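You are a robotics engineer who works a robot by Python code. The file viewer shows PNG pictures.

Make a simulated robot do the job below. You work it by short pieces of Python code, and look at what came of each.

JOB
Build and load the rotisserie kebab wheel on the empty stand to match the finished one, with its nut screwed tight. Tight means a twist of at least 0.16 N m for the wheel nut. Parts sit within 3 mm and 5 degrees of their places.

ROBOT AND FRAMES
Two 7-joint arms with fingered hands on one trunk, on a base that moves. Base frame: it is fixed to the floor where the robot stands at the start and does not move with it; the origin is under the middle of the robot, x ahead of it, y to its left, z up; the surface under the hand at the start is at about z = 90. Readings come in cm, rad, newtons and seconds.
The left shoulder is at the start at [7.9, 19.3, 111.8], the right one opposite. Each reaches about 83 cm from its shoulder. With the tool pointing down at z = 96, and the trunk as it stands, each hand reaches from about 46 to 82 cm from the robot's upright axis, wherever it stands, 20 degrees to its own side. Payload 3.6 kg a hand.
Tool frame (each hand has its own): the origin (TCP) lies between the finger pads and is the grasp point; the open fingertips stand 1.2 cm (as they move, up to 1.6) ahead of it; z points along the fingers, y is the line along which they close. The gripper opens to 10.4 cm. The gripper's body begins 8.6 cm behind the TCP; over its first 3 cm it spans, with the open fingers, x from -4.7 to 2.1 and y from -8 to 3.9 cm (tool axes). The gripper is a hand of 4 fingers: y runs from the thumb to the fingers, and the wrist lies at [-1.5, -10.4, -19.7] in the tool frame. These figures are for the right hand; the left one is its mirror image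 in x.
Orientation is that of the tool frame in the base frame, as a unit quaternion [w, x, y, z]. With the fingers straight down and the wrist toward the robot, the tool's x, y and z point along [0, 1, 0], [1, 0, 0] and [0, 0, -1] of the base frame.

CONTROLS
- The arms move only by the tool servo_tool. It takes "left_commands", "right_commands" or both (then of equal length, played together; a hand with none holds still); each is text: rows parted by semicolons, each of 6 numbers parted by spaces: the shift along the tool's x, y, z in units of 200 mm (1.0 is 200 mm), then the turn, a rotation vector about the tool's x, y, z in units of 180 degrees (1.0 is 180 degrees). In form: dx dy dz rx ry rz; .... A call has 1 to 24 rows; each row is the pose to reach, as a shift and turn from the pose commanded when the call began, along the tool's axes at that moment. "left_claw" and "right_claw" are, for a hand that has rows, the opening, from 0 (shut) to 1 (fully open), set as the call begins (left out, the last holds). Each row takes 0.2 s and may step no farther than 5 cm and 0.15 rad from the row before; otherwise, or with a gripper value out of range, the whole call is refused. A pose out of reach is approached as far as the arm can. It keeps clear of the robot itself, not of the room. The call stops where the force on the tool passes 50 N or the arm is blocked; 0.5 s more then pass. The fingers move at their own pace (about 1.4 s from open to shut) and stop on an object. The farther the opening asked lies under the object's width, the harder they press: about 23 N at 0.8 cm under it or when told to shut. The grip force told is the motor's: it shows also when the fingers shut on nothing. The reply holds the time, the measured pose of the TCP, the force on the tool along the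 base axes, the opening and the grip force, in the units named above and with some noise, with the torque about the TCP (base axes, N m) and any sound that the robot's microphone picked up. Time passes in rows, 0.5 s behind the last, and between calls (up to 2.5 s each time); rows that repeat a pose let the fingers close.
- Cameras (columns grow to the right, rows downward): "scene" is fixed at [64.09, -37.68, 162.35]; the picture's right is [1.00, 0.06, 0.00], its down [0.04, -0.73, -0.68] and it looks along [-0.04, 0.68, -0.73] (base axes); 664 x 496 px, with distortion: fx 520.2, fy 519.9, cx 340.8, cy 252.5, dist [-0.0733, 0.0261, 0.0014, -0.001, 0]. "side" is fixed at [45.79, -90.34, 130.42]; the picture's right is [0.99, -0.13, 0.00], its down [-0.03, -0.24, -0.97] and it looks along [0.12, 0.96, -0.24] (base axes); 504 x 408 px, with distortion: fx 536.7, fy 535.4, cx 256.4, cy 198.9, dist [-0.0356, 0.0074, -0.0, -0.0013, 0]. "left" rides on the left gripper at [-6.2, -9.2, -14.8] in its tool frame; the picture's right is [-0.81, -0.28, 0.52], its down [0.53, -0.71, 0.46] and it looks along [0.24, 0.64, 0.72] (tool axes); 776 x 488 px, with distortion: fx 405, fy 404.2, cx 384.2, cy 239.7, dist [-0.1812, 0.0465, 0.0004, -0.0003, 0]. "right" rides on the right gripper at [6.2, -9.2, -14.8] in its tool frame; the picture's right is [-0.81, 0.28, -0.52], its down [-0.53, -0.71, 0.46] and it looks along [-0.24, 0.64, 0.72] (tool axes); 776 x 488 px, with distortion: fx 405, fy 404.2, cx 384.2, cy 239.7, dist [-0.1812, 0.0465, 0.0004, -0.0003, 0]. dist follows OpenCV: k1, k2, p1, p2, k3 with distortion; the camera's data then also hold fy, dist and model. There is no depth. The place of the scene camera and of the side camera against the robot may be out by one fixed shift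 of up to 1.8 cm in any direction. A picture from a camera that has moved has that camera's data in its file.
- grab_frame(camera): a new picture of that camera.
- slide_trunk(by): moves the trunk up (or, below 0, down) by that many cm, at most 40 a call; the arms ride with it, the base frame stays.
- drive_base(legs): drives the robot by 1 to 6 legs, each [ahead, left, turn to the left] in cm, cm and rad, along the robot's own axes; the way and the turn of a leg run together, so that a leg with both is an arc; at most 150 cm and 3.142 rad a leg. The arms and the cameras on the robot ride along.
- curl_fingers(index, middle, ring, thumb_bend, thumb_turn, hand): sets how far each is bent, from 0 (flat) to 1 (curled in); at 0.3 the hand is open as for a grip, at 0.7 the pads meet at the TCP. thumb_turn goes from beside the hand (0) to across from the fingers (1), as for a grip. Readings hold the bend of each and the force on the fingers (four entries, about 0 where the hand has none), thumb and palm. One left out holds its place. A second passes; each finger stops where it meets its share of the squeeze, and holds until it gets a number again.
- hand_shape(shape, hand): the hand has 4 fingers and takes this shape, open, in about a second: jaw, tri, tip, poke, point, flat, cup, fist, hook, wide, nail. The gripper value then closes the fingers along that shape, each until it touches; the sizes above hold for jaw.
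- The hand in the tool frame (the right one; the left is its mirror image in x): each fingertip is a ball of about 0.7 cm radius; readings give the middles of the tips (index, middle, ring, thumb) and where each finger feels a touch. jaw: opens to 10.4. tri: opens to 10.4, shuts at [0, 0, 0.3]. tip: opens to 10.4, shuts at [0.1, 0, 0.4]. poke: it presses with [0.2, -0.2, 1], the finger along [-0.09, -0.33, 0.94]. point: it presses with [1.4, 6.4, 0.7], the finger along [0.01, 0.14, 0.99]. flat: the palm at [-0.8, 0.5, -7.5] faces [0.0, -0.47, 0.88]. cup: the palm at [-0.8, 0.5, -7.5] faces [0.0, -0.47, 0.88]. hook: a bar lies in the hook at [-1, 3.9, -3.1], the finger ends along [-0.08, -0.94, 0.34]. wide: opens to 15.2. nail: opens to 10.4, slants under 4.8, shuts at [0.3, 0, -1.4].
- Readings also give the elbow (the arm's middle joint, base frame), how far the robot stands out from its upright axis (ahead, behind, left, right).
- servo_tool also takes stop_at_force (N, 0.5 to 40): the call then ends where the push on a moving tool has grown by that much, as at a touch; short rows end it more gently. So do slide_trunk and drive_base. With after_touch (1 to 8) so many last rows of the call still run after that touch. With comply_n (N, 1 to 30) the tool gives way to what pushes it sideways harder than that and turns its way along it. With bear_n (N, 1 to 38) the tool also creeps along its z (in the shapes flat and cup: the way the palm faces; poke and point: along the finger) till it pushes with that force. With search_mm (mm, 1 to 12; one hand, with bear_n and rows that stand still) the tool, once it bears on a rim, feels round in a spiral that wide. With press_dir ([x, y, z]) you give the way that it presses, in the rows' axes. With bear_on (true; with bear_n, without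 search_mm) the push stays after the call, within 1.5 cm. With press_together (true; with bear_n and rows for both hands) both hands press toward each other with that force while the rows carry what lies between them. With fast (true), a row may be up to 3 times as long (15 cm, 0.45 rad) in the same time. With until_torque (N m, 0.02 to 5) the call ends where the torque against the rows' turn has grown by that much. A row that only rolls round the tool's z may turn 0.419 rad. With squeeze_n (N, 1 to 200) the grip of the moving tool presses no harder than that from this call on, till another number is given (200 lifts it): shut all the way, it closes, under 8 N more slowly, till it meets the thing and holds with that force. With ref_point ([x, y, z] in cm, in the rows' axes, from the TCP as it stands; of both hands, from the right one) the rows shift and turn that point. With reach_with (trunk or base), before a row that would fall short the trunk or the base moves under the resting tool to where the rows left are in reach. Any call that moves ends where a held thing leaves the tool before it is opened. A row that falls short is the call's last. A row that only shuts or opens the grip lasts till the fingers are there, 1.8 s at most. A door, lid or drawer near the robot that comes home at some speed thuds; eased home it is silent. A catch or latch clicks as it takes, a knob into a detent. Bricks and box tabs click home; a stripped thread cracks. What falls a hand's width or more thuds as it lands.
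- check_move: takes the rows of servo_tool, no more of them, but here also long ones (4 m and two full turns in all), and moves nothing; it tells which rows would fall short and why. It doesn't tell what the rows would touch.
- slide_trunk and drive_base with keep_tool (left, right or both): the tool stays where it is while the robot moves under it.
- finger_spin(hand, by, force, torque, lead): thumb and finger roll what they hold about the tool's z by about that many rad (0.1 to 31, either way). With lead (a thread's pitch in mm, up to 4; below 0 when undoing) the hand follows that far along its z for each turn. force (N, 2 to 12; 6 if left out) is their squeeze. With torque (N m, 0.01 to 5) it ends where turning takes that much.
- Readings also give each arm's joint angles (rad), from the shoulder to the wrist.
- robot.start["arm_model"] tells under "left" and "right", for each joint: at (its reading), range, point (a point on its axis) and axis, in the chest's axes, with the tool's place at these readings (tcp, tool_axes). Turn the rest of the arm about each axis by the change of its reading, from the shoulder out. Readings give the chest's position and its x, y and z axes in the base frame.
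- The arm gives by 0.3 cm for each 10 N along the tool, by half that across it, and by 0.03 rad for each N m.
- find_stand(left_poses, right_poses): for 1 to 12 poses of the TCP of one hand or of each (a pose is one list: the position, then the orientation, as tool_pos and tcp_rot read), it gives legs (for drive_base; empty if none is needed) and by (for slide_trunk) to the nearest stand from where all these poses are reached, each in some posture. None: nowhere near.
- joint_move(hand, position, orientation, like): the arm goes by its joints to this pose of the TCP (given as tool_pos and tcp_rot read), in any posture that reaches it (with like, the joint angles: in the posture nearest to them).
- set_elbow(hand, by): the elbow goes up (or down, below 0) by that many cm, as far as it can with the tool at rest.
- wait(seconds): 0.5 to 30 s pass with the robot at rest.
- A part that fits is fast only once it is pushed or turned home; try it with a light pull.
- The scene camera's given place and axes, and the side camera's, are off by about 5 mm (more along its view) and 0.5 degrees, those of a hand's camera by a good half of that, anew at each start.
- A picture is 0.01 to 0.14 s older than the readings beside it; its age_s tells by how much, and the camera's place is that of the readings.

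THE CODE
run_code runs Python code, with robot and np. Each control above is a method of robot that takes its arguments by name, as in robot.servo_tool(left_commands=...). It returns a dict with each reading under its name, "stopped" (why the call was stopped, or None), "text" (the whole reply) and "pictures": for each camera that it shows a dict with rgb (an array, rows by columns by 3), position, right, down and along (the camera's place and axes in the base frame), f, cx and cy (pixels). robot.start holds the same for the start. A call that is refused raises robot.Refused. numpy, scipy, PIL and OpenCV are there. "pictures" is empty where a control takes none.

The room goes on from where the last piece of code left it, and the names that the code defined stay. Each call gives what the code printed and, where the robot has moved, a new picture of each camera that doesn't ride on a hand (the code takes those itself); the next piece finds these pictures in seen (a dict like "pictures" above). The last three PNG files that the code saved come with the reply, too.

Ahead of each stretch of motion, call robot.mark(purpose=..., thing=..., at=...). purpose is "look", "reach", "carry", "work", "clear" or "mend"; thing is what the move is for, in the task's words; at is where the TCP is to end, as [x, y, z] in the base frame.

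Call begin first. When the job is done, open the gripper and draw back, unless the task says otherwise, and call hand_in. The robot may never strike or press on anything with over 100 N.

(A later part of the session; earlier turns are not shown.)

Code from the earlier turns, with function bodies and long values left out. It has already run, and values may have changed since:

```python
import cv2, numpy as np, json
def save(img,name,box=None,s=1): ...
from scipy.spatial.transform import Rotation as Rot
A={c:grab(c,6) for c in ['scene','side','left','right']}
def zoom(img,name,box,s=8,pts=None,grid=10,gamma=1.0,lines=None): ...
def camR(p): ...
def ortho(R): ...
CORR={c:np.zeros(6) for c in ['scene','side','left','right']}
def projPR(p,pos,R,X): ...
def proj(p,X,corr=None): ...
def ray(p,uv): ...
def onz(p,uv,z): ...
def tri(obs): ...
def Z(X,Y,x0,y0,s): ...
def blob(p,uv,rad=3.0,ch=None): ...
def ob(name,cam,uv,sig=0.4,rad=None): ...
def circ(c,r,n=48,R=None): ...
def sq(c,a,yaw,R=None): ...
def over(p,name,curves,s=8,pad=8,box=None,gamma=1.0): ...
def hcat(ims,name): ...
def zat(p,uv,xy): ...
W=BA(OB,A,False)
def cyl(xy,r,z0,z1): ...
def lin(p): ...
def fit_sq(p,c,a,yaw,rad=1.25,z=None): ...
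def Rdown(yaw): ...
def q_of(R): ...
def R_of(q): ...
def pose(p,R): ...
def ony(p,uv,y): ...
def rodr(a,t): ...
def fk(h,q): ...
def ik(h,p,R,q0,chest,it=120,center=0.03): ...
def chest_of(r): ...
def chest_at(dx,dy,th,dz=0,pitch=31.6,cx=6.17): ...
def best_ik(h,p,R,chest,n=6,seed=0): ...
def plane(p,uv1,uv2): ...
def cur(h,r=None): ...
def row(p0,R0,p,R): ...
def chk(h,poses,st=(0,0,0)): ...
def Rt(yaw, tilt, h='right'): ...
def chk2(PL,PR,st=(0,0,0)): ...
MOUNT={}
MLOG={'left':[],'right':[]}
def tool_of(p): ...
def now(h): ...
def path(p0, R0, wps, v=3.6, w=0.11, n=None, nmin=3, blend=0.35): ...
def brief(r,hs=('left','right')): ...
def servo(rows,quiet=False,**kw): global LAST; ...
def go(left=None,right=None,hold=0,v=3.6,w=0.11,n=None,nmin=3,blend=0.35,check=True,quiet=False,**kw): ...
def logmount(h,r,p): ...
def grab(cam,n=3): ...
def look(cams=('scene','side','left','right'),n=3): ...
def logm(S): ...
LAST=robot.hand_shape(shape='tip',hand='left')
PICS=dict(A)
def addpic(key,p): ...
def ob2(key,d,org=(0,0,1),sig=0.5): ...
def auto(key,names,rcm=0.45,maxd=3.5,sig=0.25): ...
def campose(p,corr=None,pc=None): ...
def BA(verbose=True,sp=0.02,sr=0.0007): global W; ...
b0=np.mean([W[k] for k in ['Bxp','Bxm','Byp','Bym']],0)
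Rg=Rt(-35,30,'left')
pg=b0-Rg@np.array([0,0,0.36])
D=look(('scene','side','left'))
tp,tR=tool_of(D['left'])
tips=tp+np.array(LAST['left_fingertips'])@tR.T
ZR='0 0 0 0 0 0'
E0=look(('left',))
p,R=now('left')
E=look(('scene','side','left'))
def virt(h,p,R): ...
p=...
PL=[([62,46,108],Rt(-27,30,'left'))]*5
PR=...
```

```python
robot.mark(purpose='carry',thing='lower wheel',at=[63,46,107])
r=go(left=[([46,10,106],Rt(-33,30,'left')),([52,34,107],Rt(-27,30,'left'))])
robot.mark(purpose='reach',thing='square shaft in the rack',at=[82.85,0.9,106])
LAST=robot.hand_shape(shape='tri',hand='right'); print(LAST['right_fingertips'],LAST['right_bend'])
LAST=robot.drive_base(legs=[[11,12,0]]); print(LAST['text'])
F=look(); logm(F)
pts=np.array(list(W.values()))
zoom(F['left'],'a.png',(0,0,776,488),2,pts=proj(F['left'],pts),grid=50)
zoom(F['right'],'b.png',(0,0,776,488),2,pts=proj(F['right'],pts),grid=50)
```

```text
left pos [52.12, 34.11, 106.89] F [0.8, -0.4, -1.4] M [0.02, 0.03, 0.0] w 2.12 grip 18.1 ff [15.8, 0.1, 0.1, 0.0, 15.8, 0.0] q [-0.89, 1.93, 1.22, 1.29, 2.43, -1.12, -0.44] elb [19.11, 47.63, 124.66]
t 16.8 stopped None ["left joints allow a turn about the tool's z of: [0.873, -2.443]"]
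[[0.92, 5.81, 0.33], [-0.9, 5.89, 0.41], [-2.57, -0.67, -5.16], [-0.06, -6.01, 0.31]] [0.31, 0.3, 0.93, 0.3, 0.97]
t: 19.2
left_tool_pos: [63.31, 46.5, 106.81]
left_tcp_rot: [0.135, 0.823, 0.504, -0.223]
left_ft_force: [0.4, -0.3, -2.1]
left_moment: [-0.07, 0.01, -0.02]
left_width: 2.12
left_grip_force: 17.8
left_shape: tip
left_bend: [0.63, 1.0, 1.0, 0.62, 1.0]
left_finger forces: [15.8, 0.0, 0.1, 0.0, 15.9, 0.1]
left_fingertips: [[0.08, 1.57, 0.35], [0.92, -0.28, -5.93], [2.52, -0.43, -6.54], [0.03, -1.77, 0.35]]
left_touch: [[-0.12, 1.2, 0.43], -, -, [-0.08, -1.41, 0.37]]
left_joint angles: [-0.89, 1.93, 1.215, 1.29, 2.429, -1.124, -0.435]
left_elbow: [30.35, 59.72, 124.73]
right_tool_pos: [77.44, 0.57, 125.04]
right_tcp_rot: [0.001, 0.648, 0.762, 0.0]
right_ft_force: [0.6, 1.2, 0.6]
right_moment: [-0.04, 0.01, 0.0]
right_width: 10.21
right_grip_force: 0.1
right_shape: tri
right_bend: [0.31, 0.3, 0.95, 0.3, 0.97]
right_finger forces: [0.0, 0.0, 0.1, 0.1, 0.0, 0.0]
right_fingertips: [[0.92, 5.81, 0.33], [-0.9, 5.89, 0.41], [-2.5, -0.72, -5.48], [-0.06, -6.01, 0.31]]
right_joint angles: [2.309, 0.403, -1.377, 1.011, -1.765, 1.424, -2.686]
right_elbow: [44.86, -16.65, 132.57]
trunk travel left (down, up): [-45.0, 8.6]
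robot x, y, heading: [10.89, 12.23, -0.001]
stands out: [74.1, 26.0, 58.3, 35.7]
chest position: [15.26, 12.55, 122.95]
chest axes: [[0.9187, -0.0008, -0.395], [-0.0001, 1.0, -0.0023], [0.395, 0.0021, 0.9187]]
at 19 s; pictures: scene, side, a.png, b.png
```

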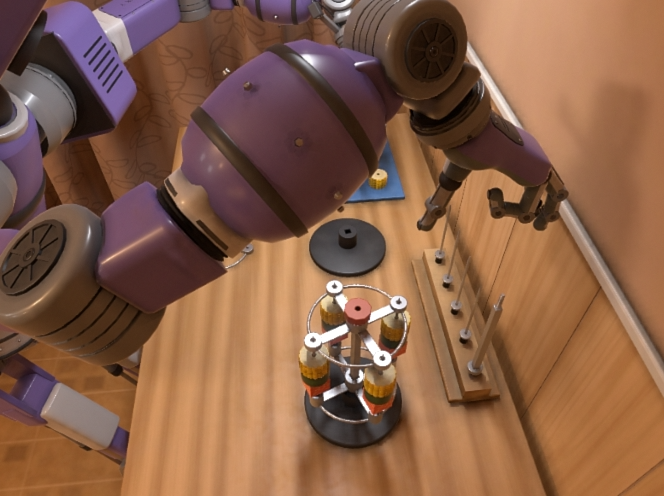

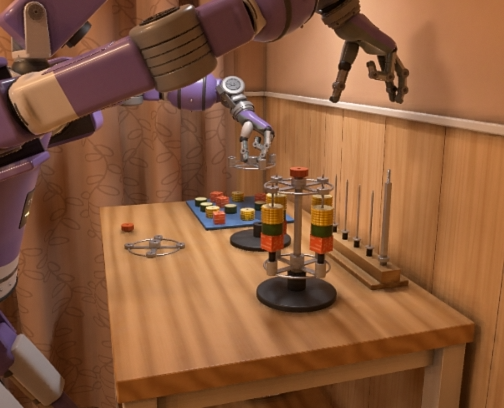

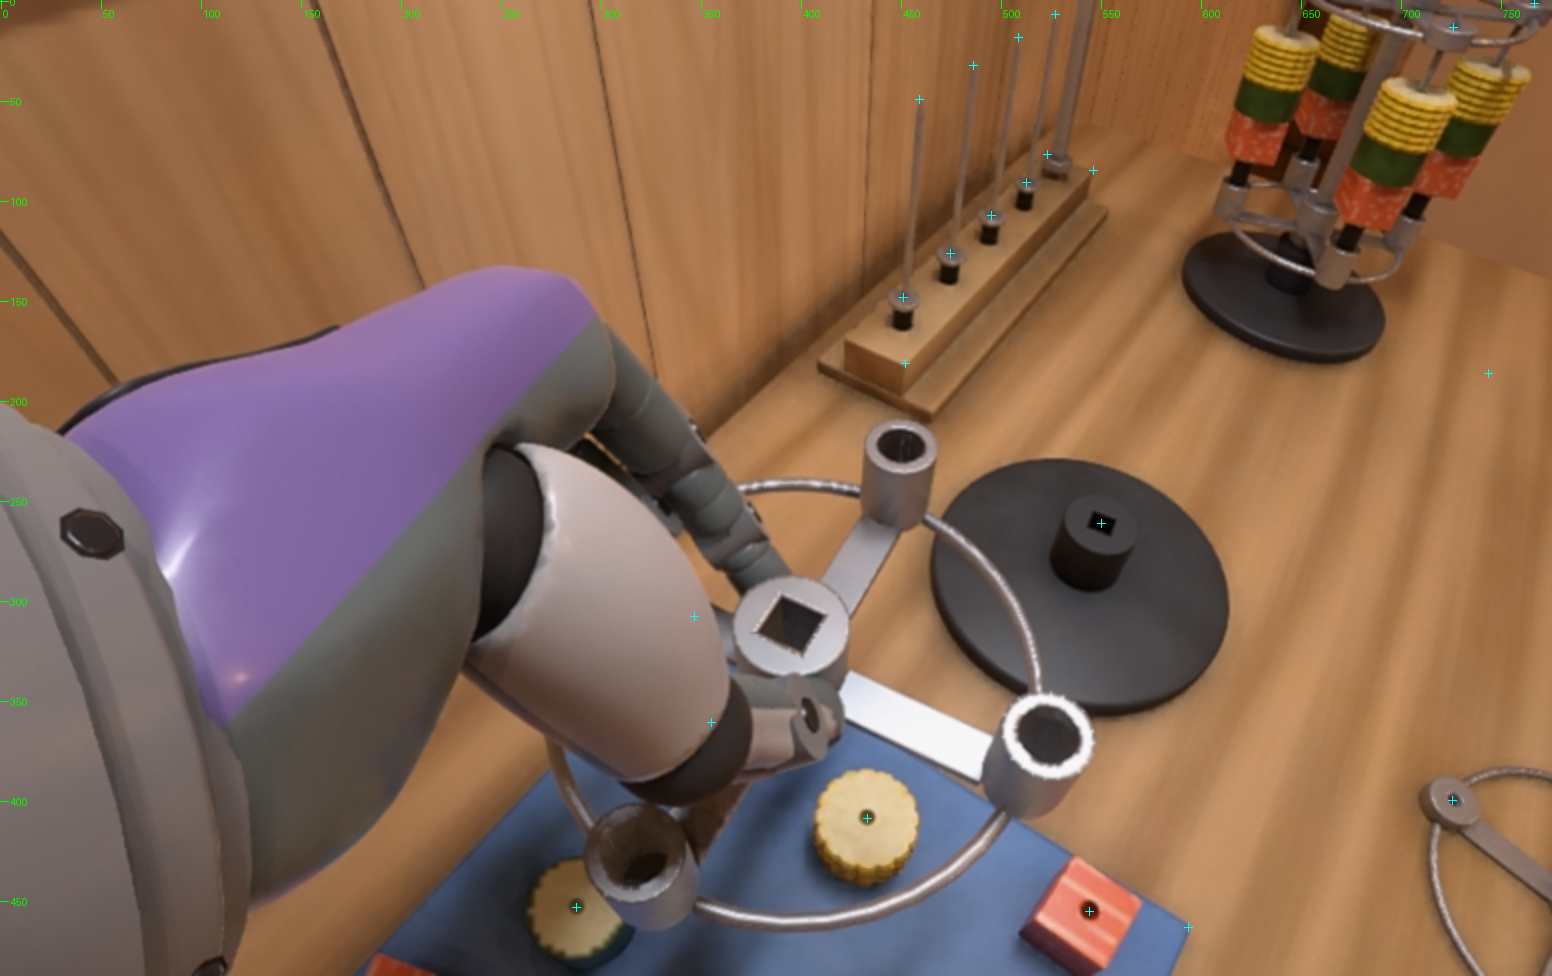

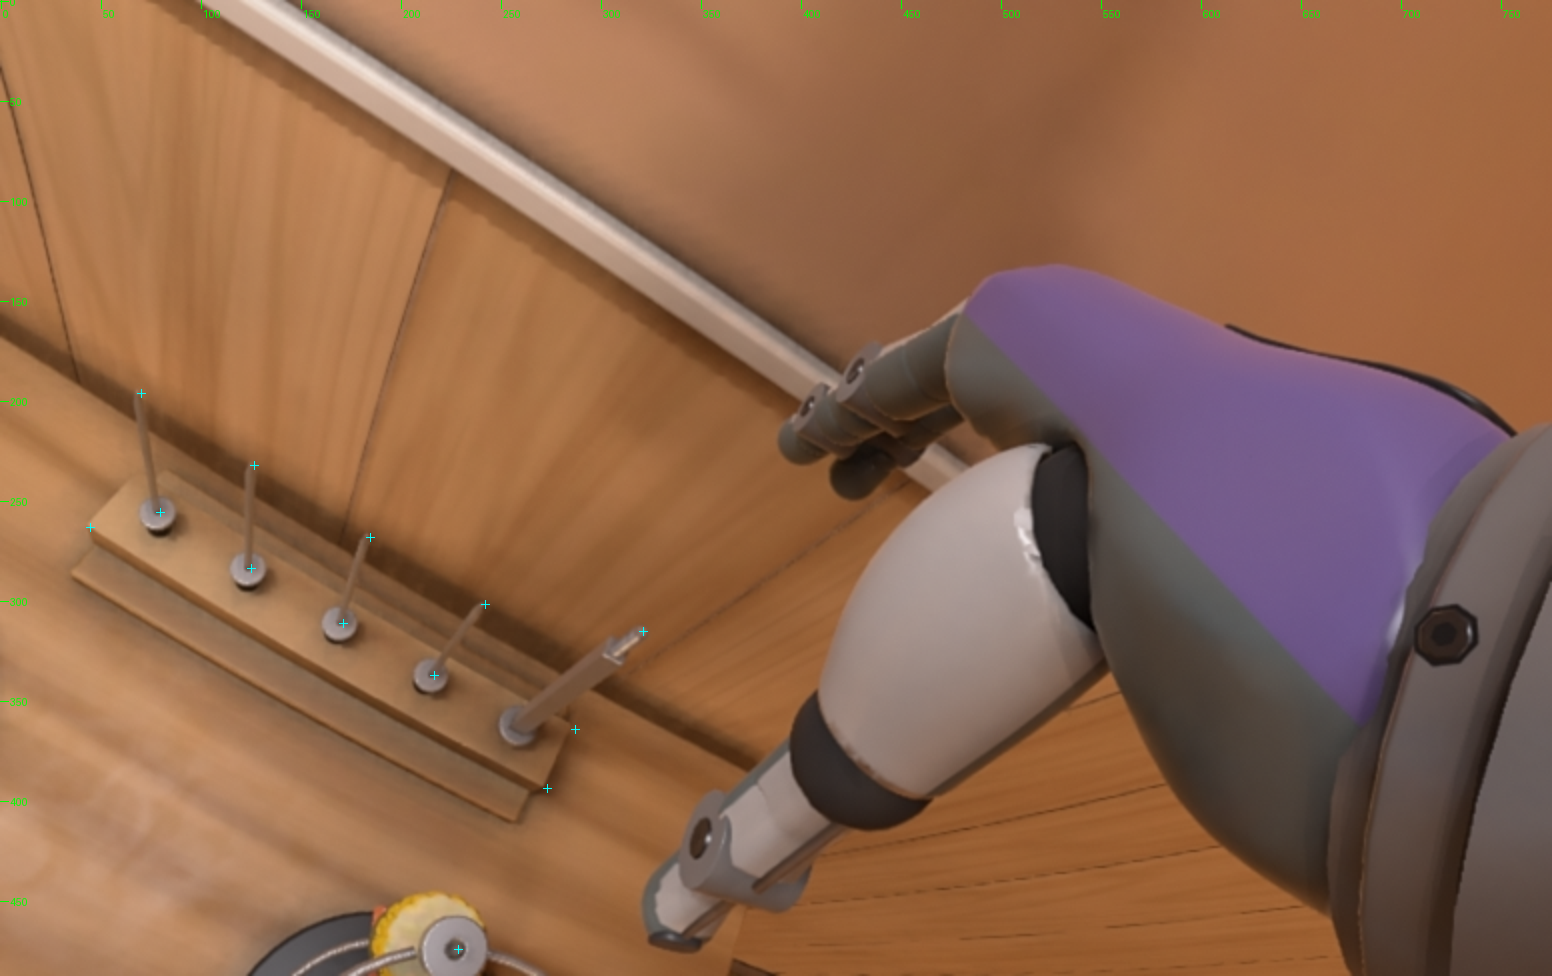

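```python
addpic('Fl',F['left']); addpic('Fr',F['right'])
auto('Fl',['C2','M1','stand','Z3']); auto('Fl',['Txp'],0.6)
zoom(F['right'],'a.png',(30,185,335,420),5)
zoom(F['left'],'b.png',(400,0,570,215),6)
def segd(a,b,c):
    t=np.clip((c-a)@(b-a)/((b-a)@(b-a)),0,1); return np.linalg.norm(a+t*(b-a)-c),t
def clear_model(h,q,ch):
    _,_,P,_=fk(h,q); P=P@ch[1].T+ch[0]
    mc=W['Rnut']; pts=np.vstack([circ([mc[0],mc[1],111.4],6.8,24),circ(mc,1.6,8)])
    out=[]
    for a,b,rr in [(P[3],P[4],5.5),(P[4]+(P[5]-P[4])*0.3,P[4]+(P[5]-P[4])*0.55,6.7),(P[4],P[5],4.5),(P[1],P[3],6)]:
        out.append(min(segd(a,b,c)[0] for c in pts)-rr)
    return np.round(out,1),np.round(P[3],1)
ch=chest_of(LAST)
for p,yw in [([82.85,0.9,106.3],9.5),([81.9,6.3,104],9.5),([81.9,6.3,104],-20),([63,28,106.5],17.7)]:
    s=ik('right',p,Rdown(yw),LAST['right_joint angles'],ch,60,0); print(p,s[1],np.round(s[0],2),clear_model('right',s[0],ch))
```

```text
Fl {'C2': [-0.2, -0.5], 'M1': [-0.0, -0.5], 'stand': [0.2, -0.2]}
Fl {'Txp': [0.4, -0.3]}
[82.85, 0.9, 106.3] 5.329070518200751e-15 [ 2.    0.38 -1.47  0.95 -1.89  1.08 -2.68] (array([ 8.6,  5.3,  7.5, 13.2]), array([ 47.2, -15.5, 123.2]))
[81.9, 6.3, 104] 1.9860273225978185e-15 [ 1.98  0.29 -1.51  0.99 -1.96  1.07 -2.54] (array([ 6.5,  3.1,  5.3, 11.2]), array([ 47.8, -13. , 122.4]))
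[81.9, 6.3, 104] 5.4025784115714076e-15 [ 2.02  0.16 -1.61  0.9  -2.1   1.29 -1.97] (array([ 6.8,  3.9,  6.1, 10.4]), array([ 48.3,  -8.8, 123.5]))
[63, 28, 106.5] 7.160723346098895e-15 [ 2.09  0.04 -1.57  1.53 -2.07  1.35 -1.9 ] (array([11.2, 11.9, 12.3, 11.6]), array([ 48.2,  -5.1, 125.7]))
at 19 s; pictures: a.png, b.png
```

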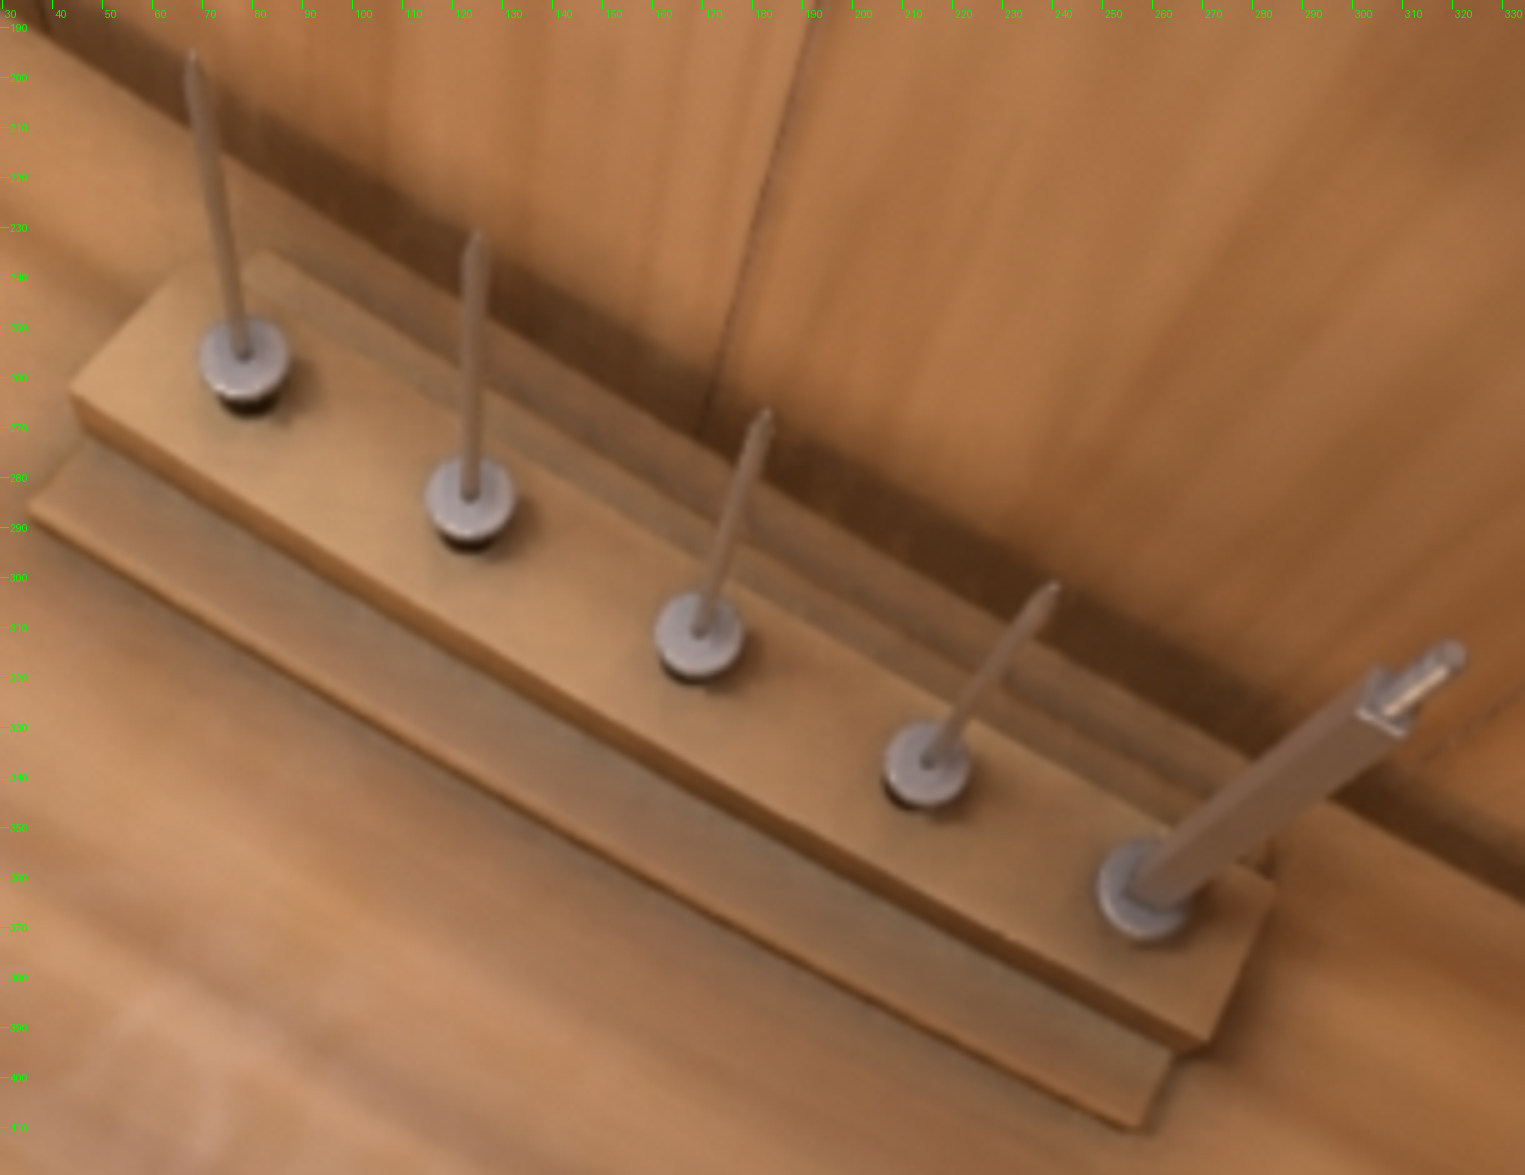

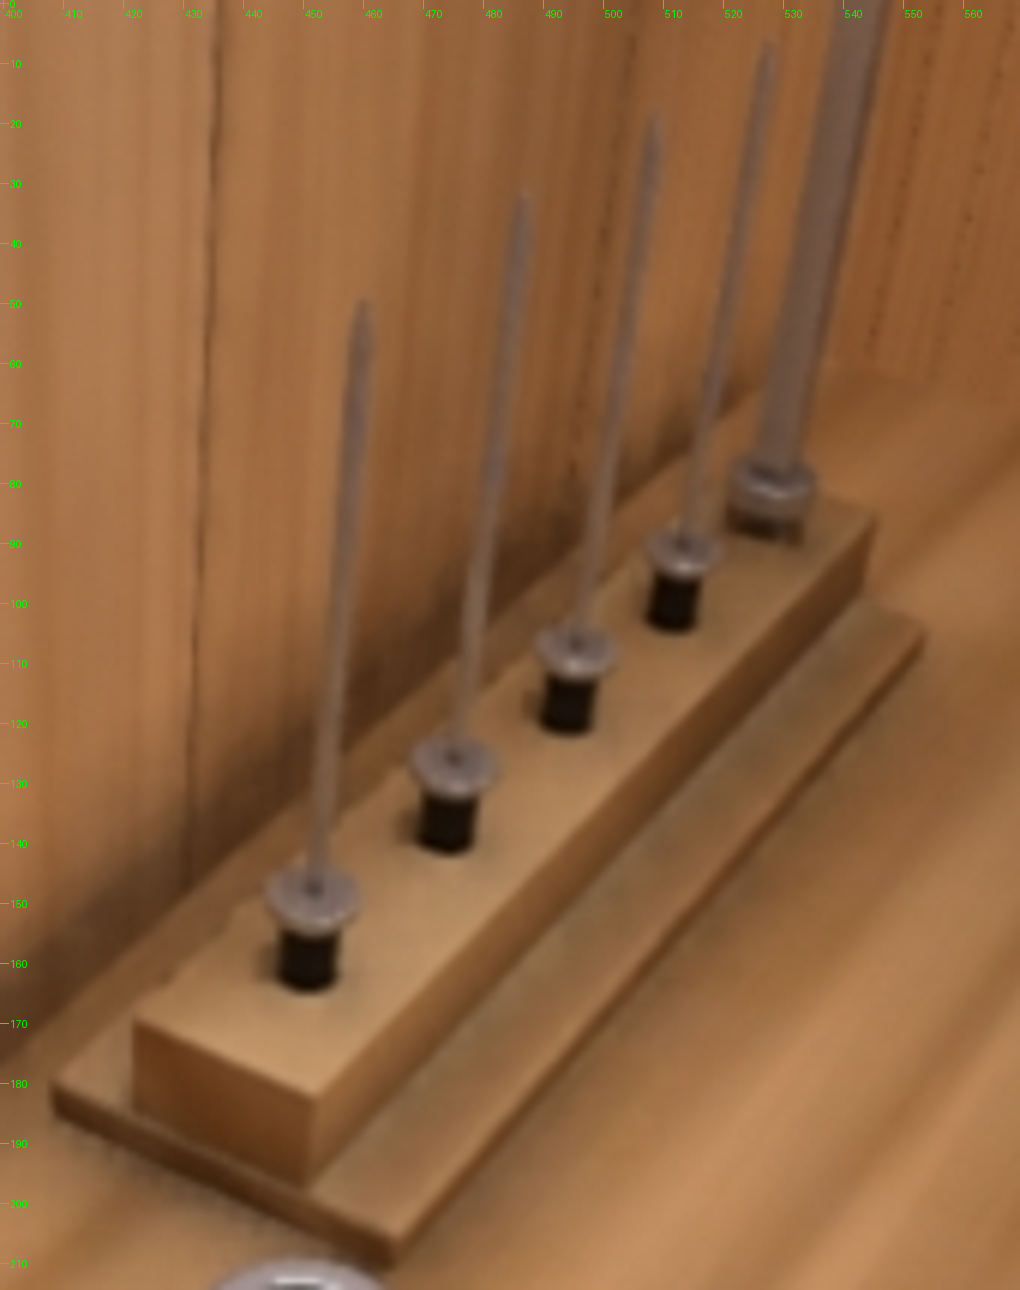

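```python
ob2('Fr',dict(K1=(244,356),K2=(470,496),K3=(700,631),K4=(928,762),K1t=(193,50),K2t=(477,231),K3t=(768,411),K4t=(1056,586),Stop=(1451,657),rk5=(69,390),rk1=(1207,1042),rk2=(1279,884)),(30,185,5),0.5)
ob2('Fl',dict(K1=(313,890),K2=(454,759),K3=(577,644),K4=(685,544),K1t=(364,297),K2t=(527,190),K3t=(657,112),K4t=(770,38),rk5=(315,1095),rk1=(877,515)),(400,0,6),0.5)
ob2('Fr',dict(Rb=(454,948)),(0,0,2),0.8)
BA(False)
for k in ['stand','Stop','K1t','K2t','K3t','K4t','K4']: print(k,W[k])
print('rail/groove',tri([(PICS['Fr'],(224,88)),(PICS['Cr'],(389,79))]))
robot.mark(purpose='reach',thing='square shaft in the rack',at=[82.85,0.9,106.3])
S=W['Stop']
r=go(right=[([S[0],S[1],115.5],Rdown(9.5))],right_claw=0.27,v=2.5,hold=1)
print(LAST['right_fingertips'])
G=look(('side','right')); logm(G); print(tool_of(G['right']))
zoom(G['right'],'a.png',(0,0,776,488),2,pts=proj(G['right'],np.array(list(W.values()))),grid=50)
```

```text
cost 47.61946677068747 n 482
[[ 0.642  1.145 -0.401 -0.005  0.009 -0.002]
 [ 0.735  0.469 -0.465  0.002  0.002 -0.002]
 [-0.026 -0.087  0.337 -0.002 -0.005 -0.001]
 [-0.245  0.021  0.392 -0.002  0.001 -0.002]]
left [-0.008 -0.007  0.03   0.    -0.001 -0.   ] rms 0.24
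right [-0.002 -0.005  0.011  0.001  0.    -0.001] rms 0.32
Bl [ 0.004  0.007 -0.021 -0.001  0.001  0.   ] rms 0.07
Br [ 0.001 -0.003 -0.008 -0.    -0.     0.001] rms 0.11
Cl [-0.005 -0.038  0.005  0.001 -0.     0.   ] rms 0.19
Cr [-0.017 -0.002 -0.009 -0.    -0.001  0.   ] rms 0.28
Dl [ 0.005  0.012 -0.001 -0.     0.     0.   ] rms 0.26
Fl [ 0.003  0.007 -0.004 -0.     0.    -0.   ] rms 0.2
Fr [ 0.016  0.011  0.008 -0.     0.002 -0.   ] rms 0.38
stand [62.896 28.001 94.699]
Stop [ 82.737   0.963 112.113]
K1t [ 79.117  22.727 107.073]
K2t [ 80.029  17.266 107.079]
K3t [ 80.958  11.833 107.061]
K4t [ 81.841   6.395 107.069]
K4 [81.835  6.415 95.648]
rail/groove (array([-46.007, -34.858, 221.312]), array([ 79.136, -23.489, -74.27 ,  22.477]))
right pos [82.51, 0.6, 115.59] F [-0.6, 0.3, 0.7] M [-0.05, -0.01, 0.03] w 2.71 grip 0.0 ff [0.0, 0.0, 0.1, 0.0, 0.2, 0.0] q [2.15, 0.31, -1.42, 0.82, -1.82, 1.23, -2.77] elb [46.93, -13.85, 128.01]
t 21.3 stopped None ["right joints allow a turn about the tool's z of: [0.873, 0.0]"]
[[0.84, 2.0, 0.3], [-0.89, 2.04, 0.45], [-2.62, -0.62, -5.5], [0.02, -2.21, 0.32]]
(array([ 82.344,   0.618, 115.536]), array([[-0.16 ,  0.987,  0.003],
       [ 0.987,  0.16 ,  0.003],
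       [ 0.003,  0.004, -1.   ]]))
at 21 s; pictures: scene, side, a.png
```

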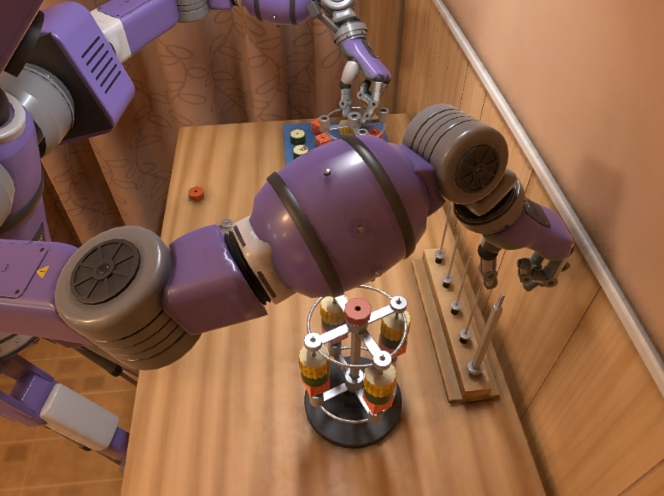

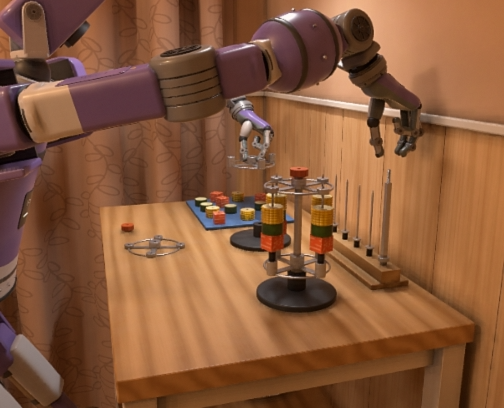

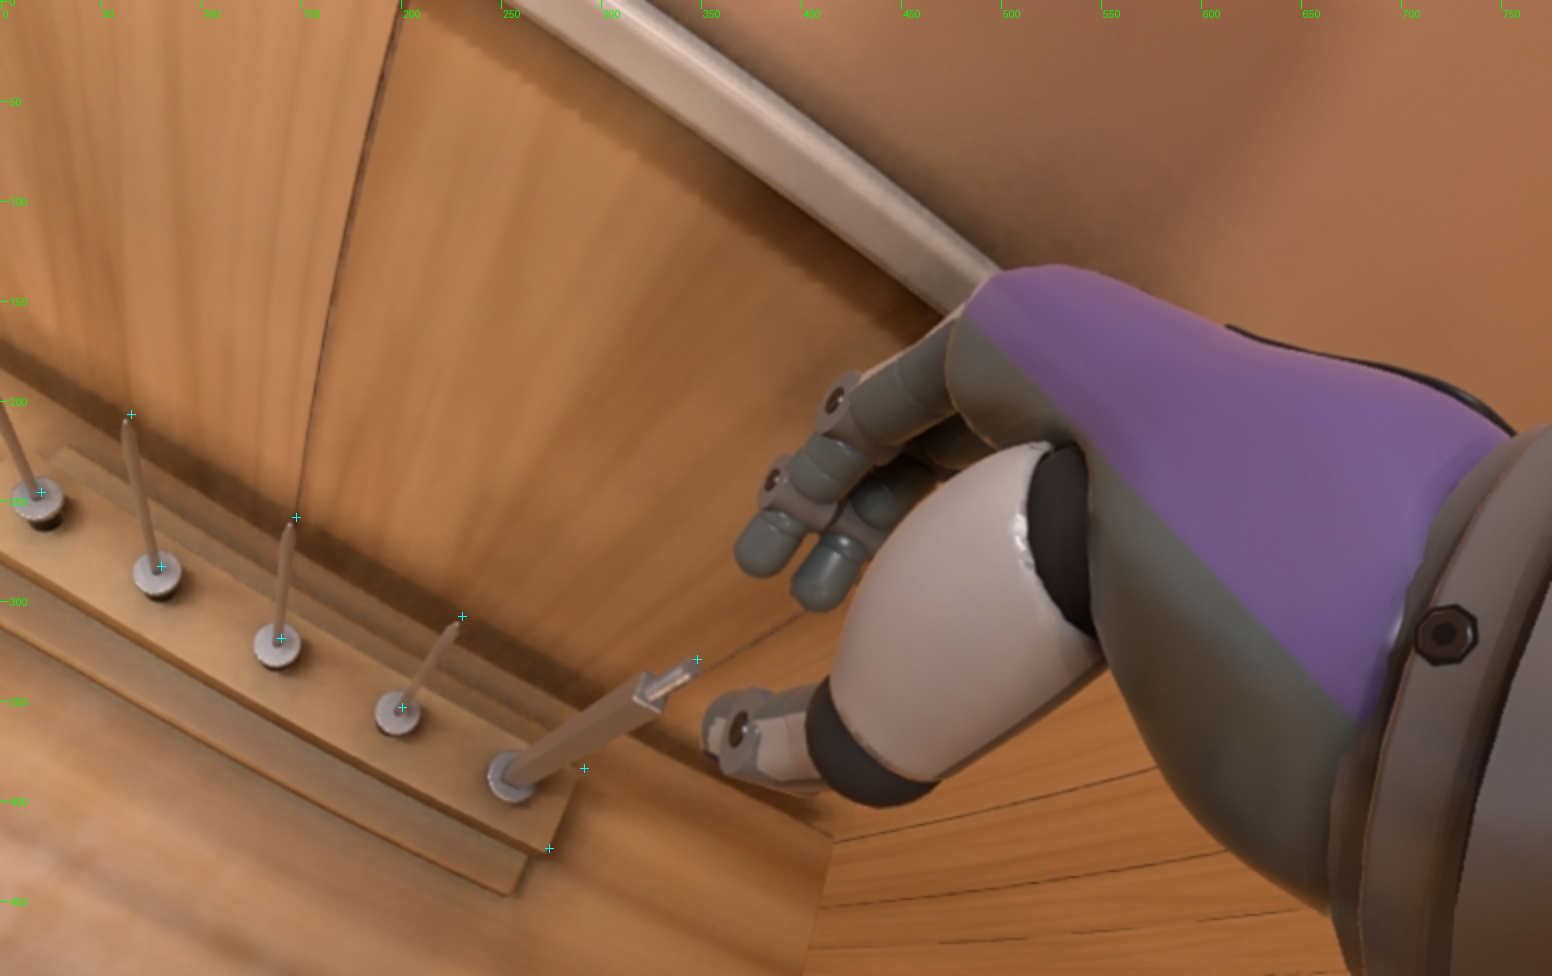

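```python
zoom(G['right'],'a.png',(0,195,360,440),4)
zoom(G['right'],'b.png',(235,315,360,410),11)
for h in MLOG: print(h,np.array([m[0] for m in MLOG[h]]))
```

```text
left [[ -6.307  -9.089 -14.96 ]
 [ -6.13   -9.154 -14.788]
 [ -6.128  -9.3   -14.864]
 [ -6.275  -9.138 -14.733]
 [ -6.317  -9.131 -15.032]
 [ -6.108  -9.059 -14.932]]
right [[  6.14   -9.26  -14.99 ]
 [  6.028  -9.144 -14.886]
 [  6.131  -9.125 -14.972]
 [  6.129  -9.141 -14.991]
 [  6.203  -9.313 -14.874]]
at 21 s; pictures: a.png, b.png
```

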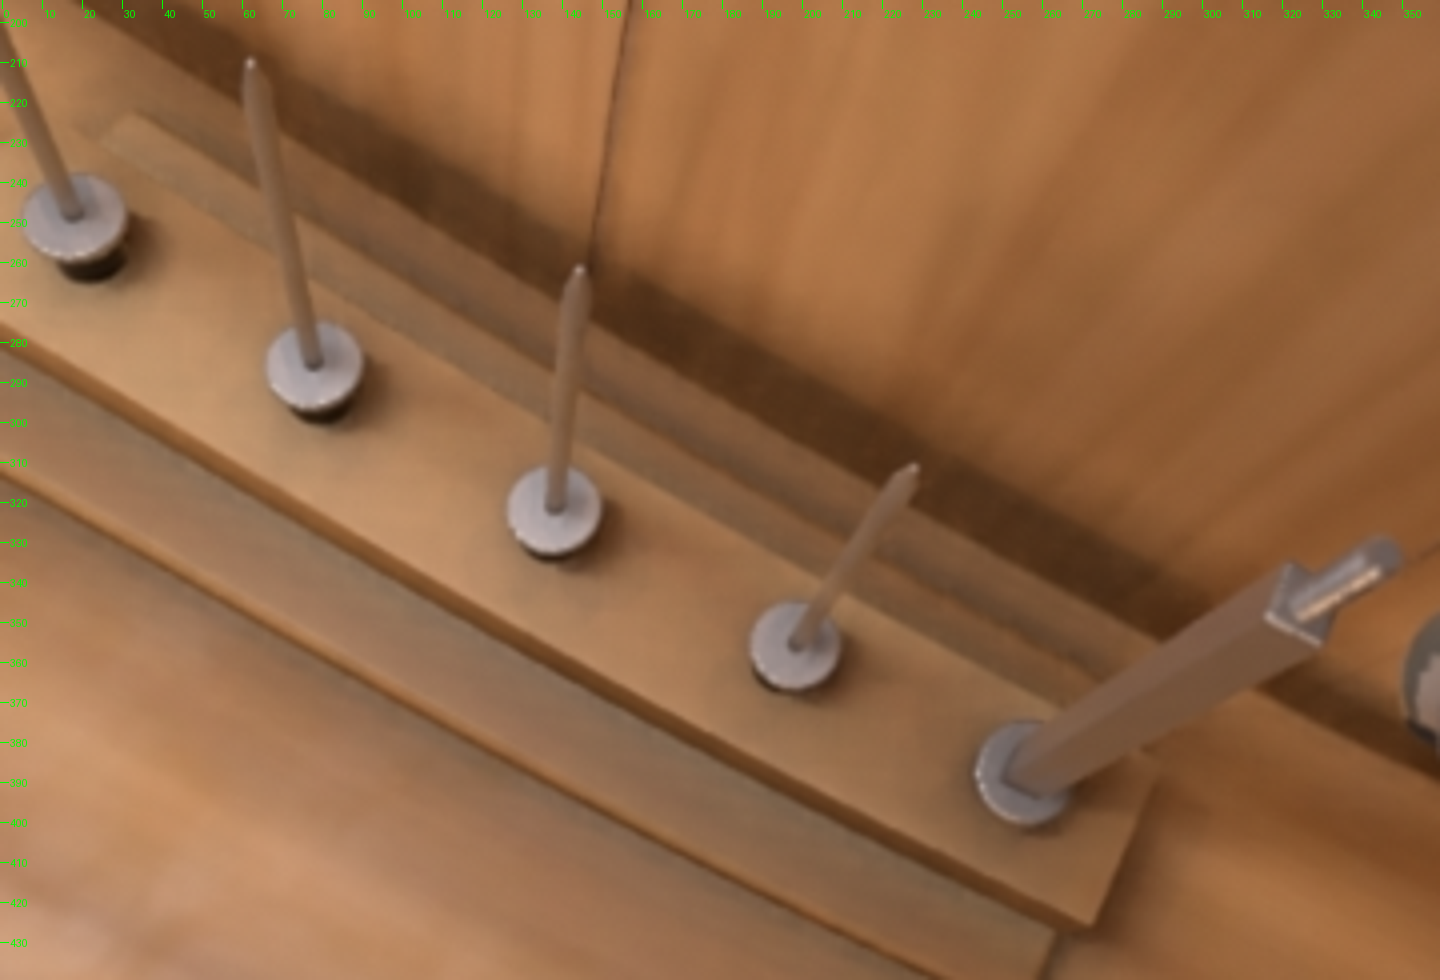

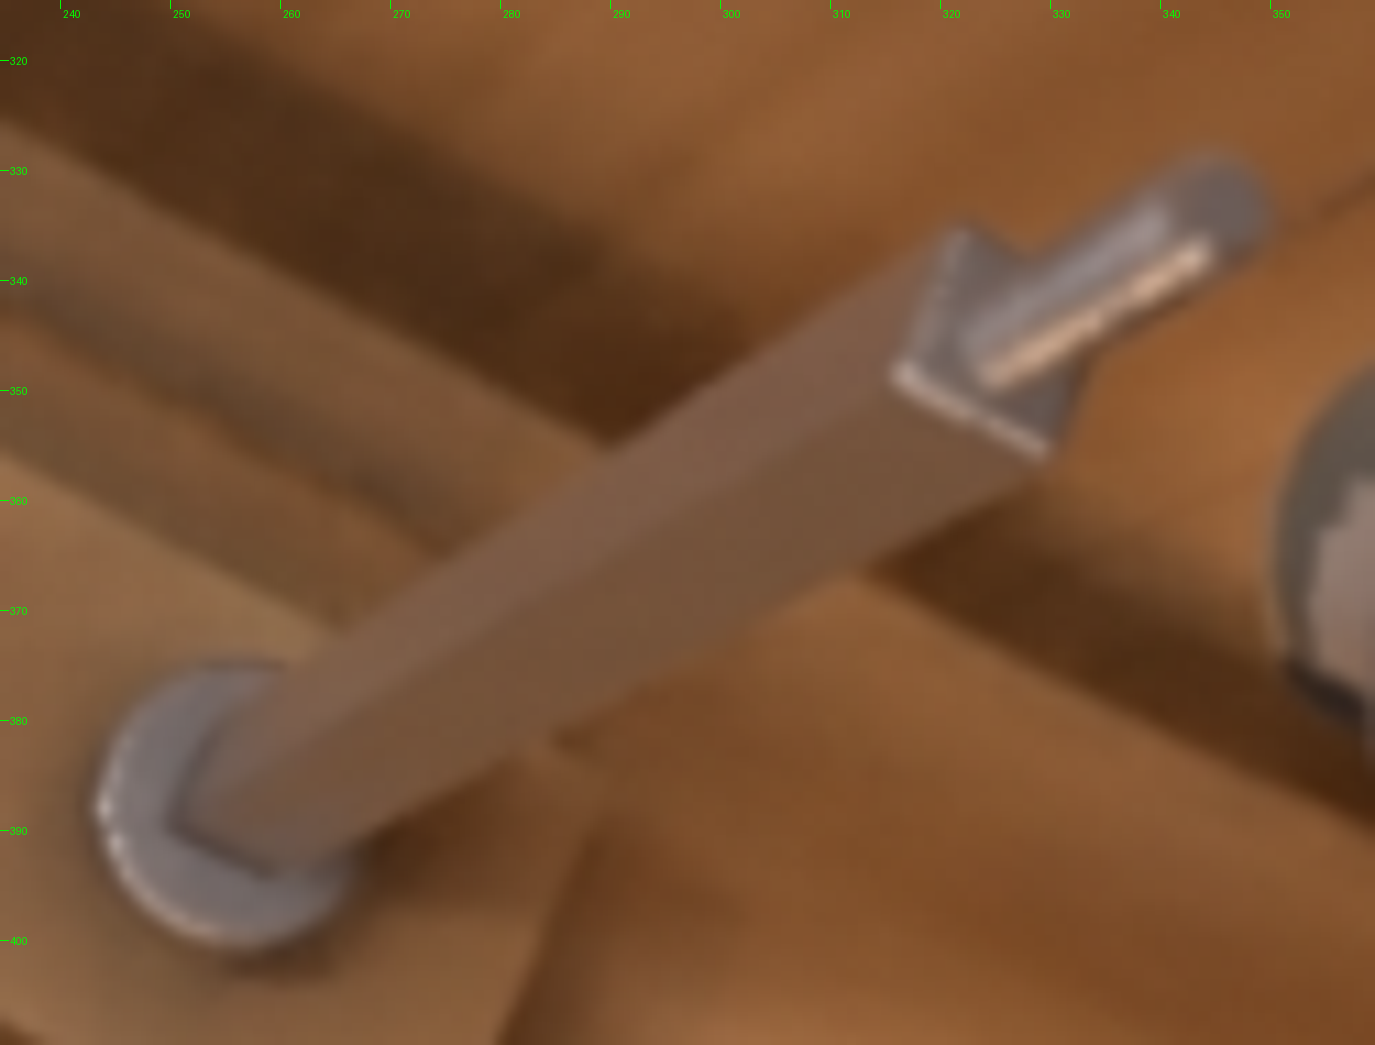

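```python
addpic('Gr',G['right'])
ob2('Gr',dict(K1=(75,215),K2=(314,363),K3=(555,509),K4=(796,644),K2t=(250,60),K3t=(580,267),K4t=(916,466),rk1=(1093,925),rk2=(1163,763)),(0,195,4),0.5)
ob2('Gr',dict(Stop=(1215,200)),(235,315,11),0.5)
BA(False,0.05,0.0015)
for k in ['stand','Stop','K1t','K2t','K3t','K4t','K4']: print(k,W[k])
def tool_true(p):
    # tool pose with this picture's own pose correction taken in (mount error taken out)
    pos,R=campose(p); c=CORR[p['cam']]
    R0=Rot.from_rotvec(c[3:6]).as_matrix()@R; pos0=pos-R0.T@c[:3]
    mp,mR=MOUNT[p['cam']]; Rt_=R0.T@mR.T
    return pos0-Rt_@mp,Rt_
print(tool_true(G['right']),tool_of(G['right'])[0])
S=W['Stop']; ty=np.radians(9.5)
cv=[circ(S,0.3),sq([*S[:2],109.65],1.0,ty),sq([*S[:2],95.2],1.0,ty),circ([*S[:2],95.2],1.0)]
over(G['right'],'a.png',cv,11)
```

```text
cost 41.63455709486675 n 508
[[ 0.601  1.126 -0.346 -0.005  0.009 -0.001]
 [ 0.701  0.409 -0.368  0.002  0.002 -0.002]
 [ 0.002 -0.094  0.305 -0.002 -0.005 -0.001]
 [-0.203  0.001  0.386 -0.002  0.001 -0.001]]
left [-0.021 -0.007  0.038  0.    -0.001 -0.   ] rms 0.23
right [-0.008  0.003  0.012  0.001 -0.    -0.001] rms 0.3
Bl [ 0.004  0.015 -0.035 -0.001  0.001  0.   ] rms 0.05
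Br [-0.005 -0.01  -0.021 -0.001 -0.     0.   ] rms 0.06
Cl [-0.01  -0.051 -0.001  0.001 -0.001 -0.   ] rms 0.11
Cr [-0.067  0.01  -0.026 -0.001 -0.001  0.   ] rms 0.34
Dl [ 0.002  0.01   0.001 -0.     0.     0.   ] rms 0.2
Fl [ 0.027  0.013  0.003 -0.     0.    -0.   ] rms 0.2
Fr [ 0.003  0.061  0.017 -0.001  0.001 -0.001] rms 0.31
Gr [ 0.076 -0.078  0.021  0.001  0.001  0.001] rms 0.17
stand [62.837 27.982 94.744]
Stop [ 82.65    0.965 112.129]
K1t [ 79.051  22.701 107.104]
K2t [ 79.955  17.258 107.111]
K3t [ 80.875  11.823 107.093]
K4t [ 81.765   6.378 107.101]
K4 [81.747  6.412 95.682]
(array([ 82.454,   0.611, 115.606]), array([[-0.159,  0.987,  0.005],
       [ 0.987,  0.159,  0.004],
       [ 0.003,  0.005, -1.   ]])) [ 82.344   0.618 115.536]
at 21 s; pictures: a.png
```

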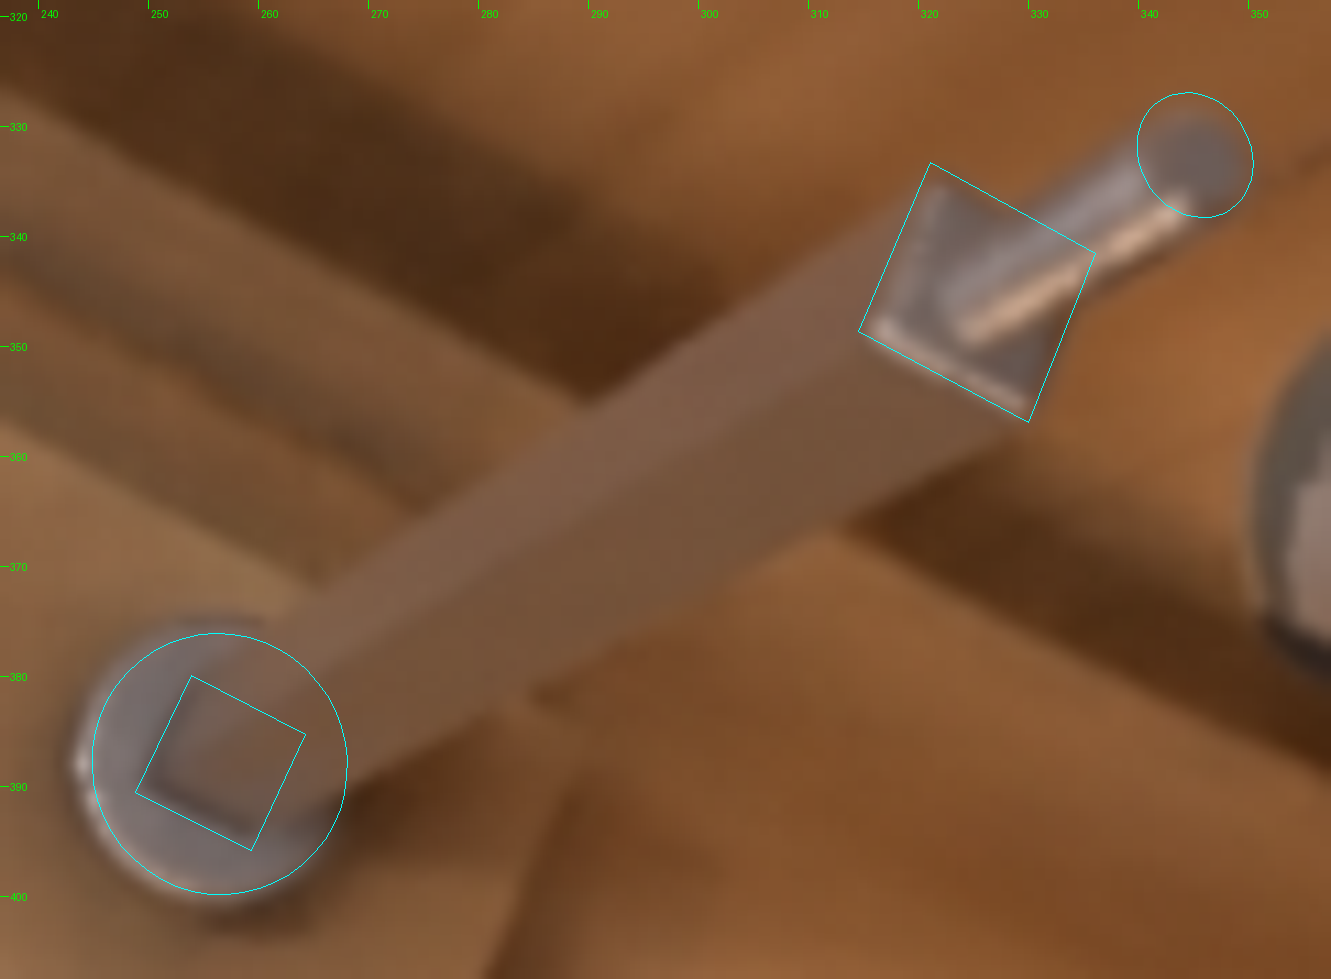

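```python
OFF={'left':np.zeros(3),'right':np.array([0.1,0,0.05])}
S=W['Stop']
pg=np.array([S[0],S[1],106.3])-OFF['right']
r=go(right=[(pg+[0,0,7],Rdown(9.5)),(pg,Rdown(9.5))],v=2.0,hold=1)
H=look(('side','right','scene')); logm(H); print(tool_of(H['right']))
tp,tR=tool_of(H['right']); tips=tp+OFF['right']+np.array(LAST['right_fingertips'])@tR.T; print(tips)
zoom(H['right'],'a.png',(150,150,550,450),3,pts=proj(H['right'],np.vstack([tips,list(W.values())])),grid=50)
zoom(H['side'],'b.png',(350,130,440,275),7,pts=proj(H['side'],tips))
```

```text
right pos [82.66, 0.9, 106.36] F [0.4, 0.9, -0.5] M [-0.01, -0.02, 0.0] w 2.67 grip 0.2 ff [0.0, 0.0, 0.1, 0.1, 0.0, 0.1] q [2.0, 0.36, -1.47, 0.94, -1.89, 1.08, -2.68] elb [46.8, -15.35, 123.08]
t 23.3 stopped None ["right joints allow a turn about the tool's z of: [1.047, -0.175]"]
(array([ 82.666,   0.974, 106.289]), array([[-0.168,  0.986,  0.002],
       [ 0.986,  0.168,  0.001],
       [ 0.001,  0.002, -1.   ]]))
[[ 84.725   2.161 105.904]
 [ 84.927   0.441 105.892]
 [ 82.426  -1.687 111.844]
 [ 80.59    0.593 105.943]]
at 23 s; pictures: scene, side, a.png, b.png
```

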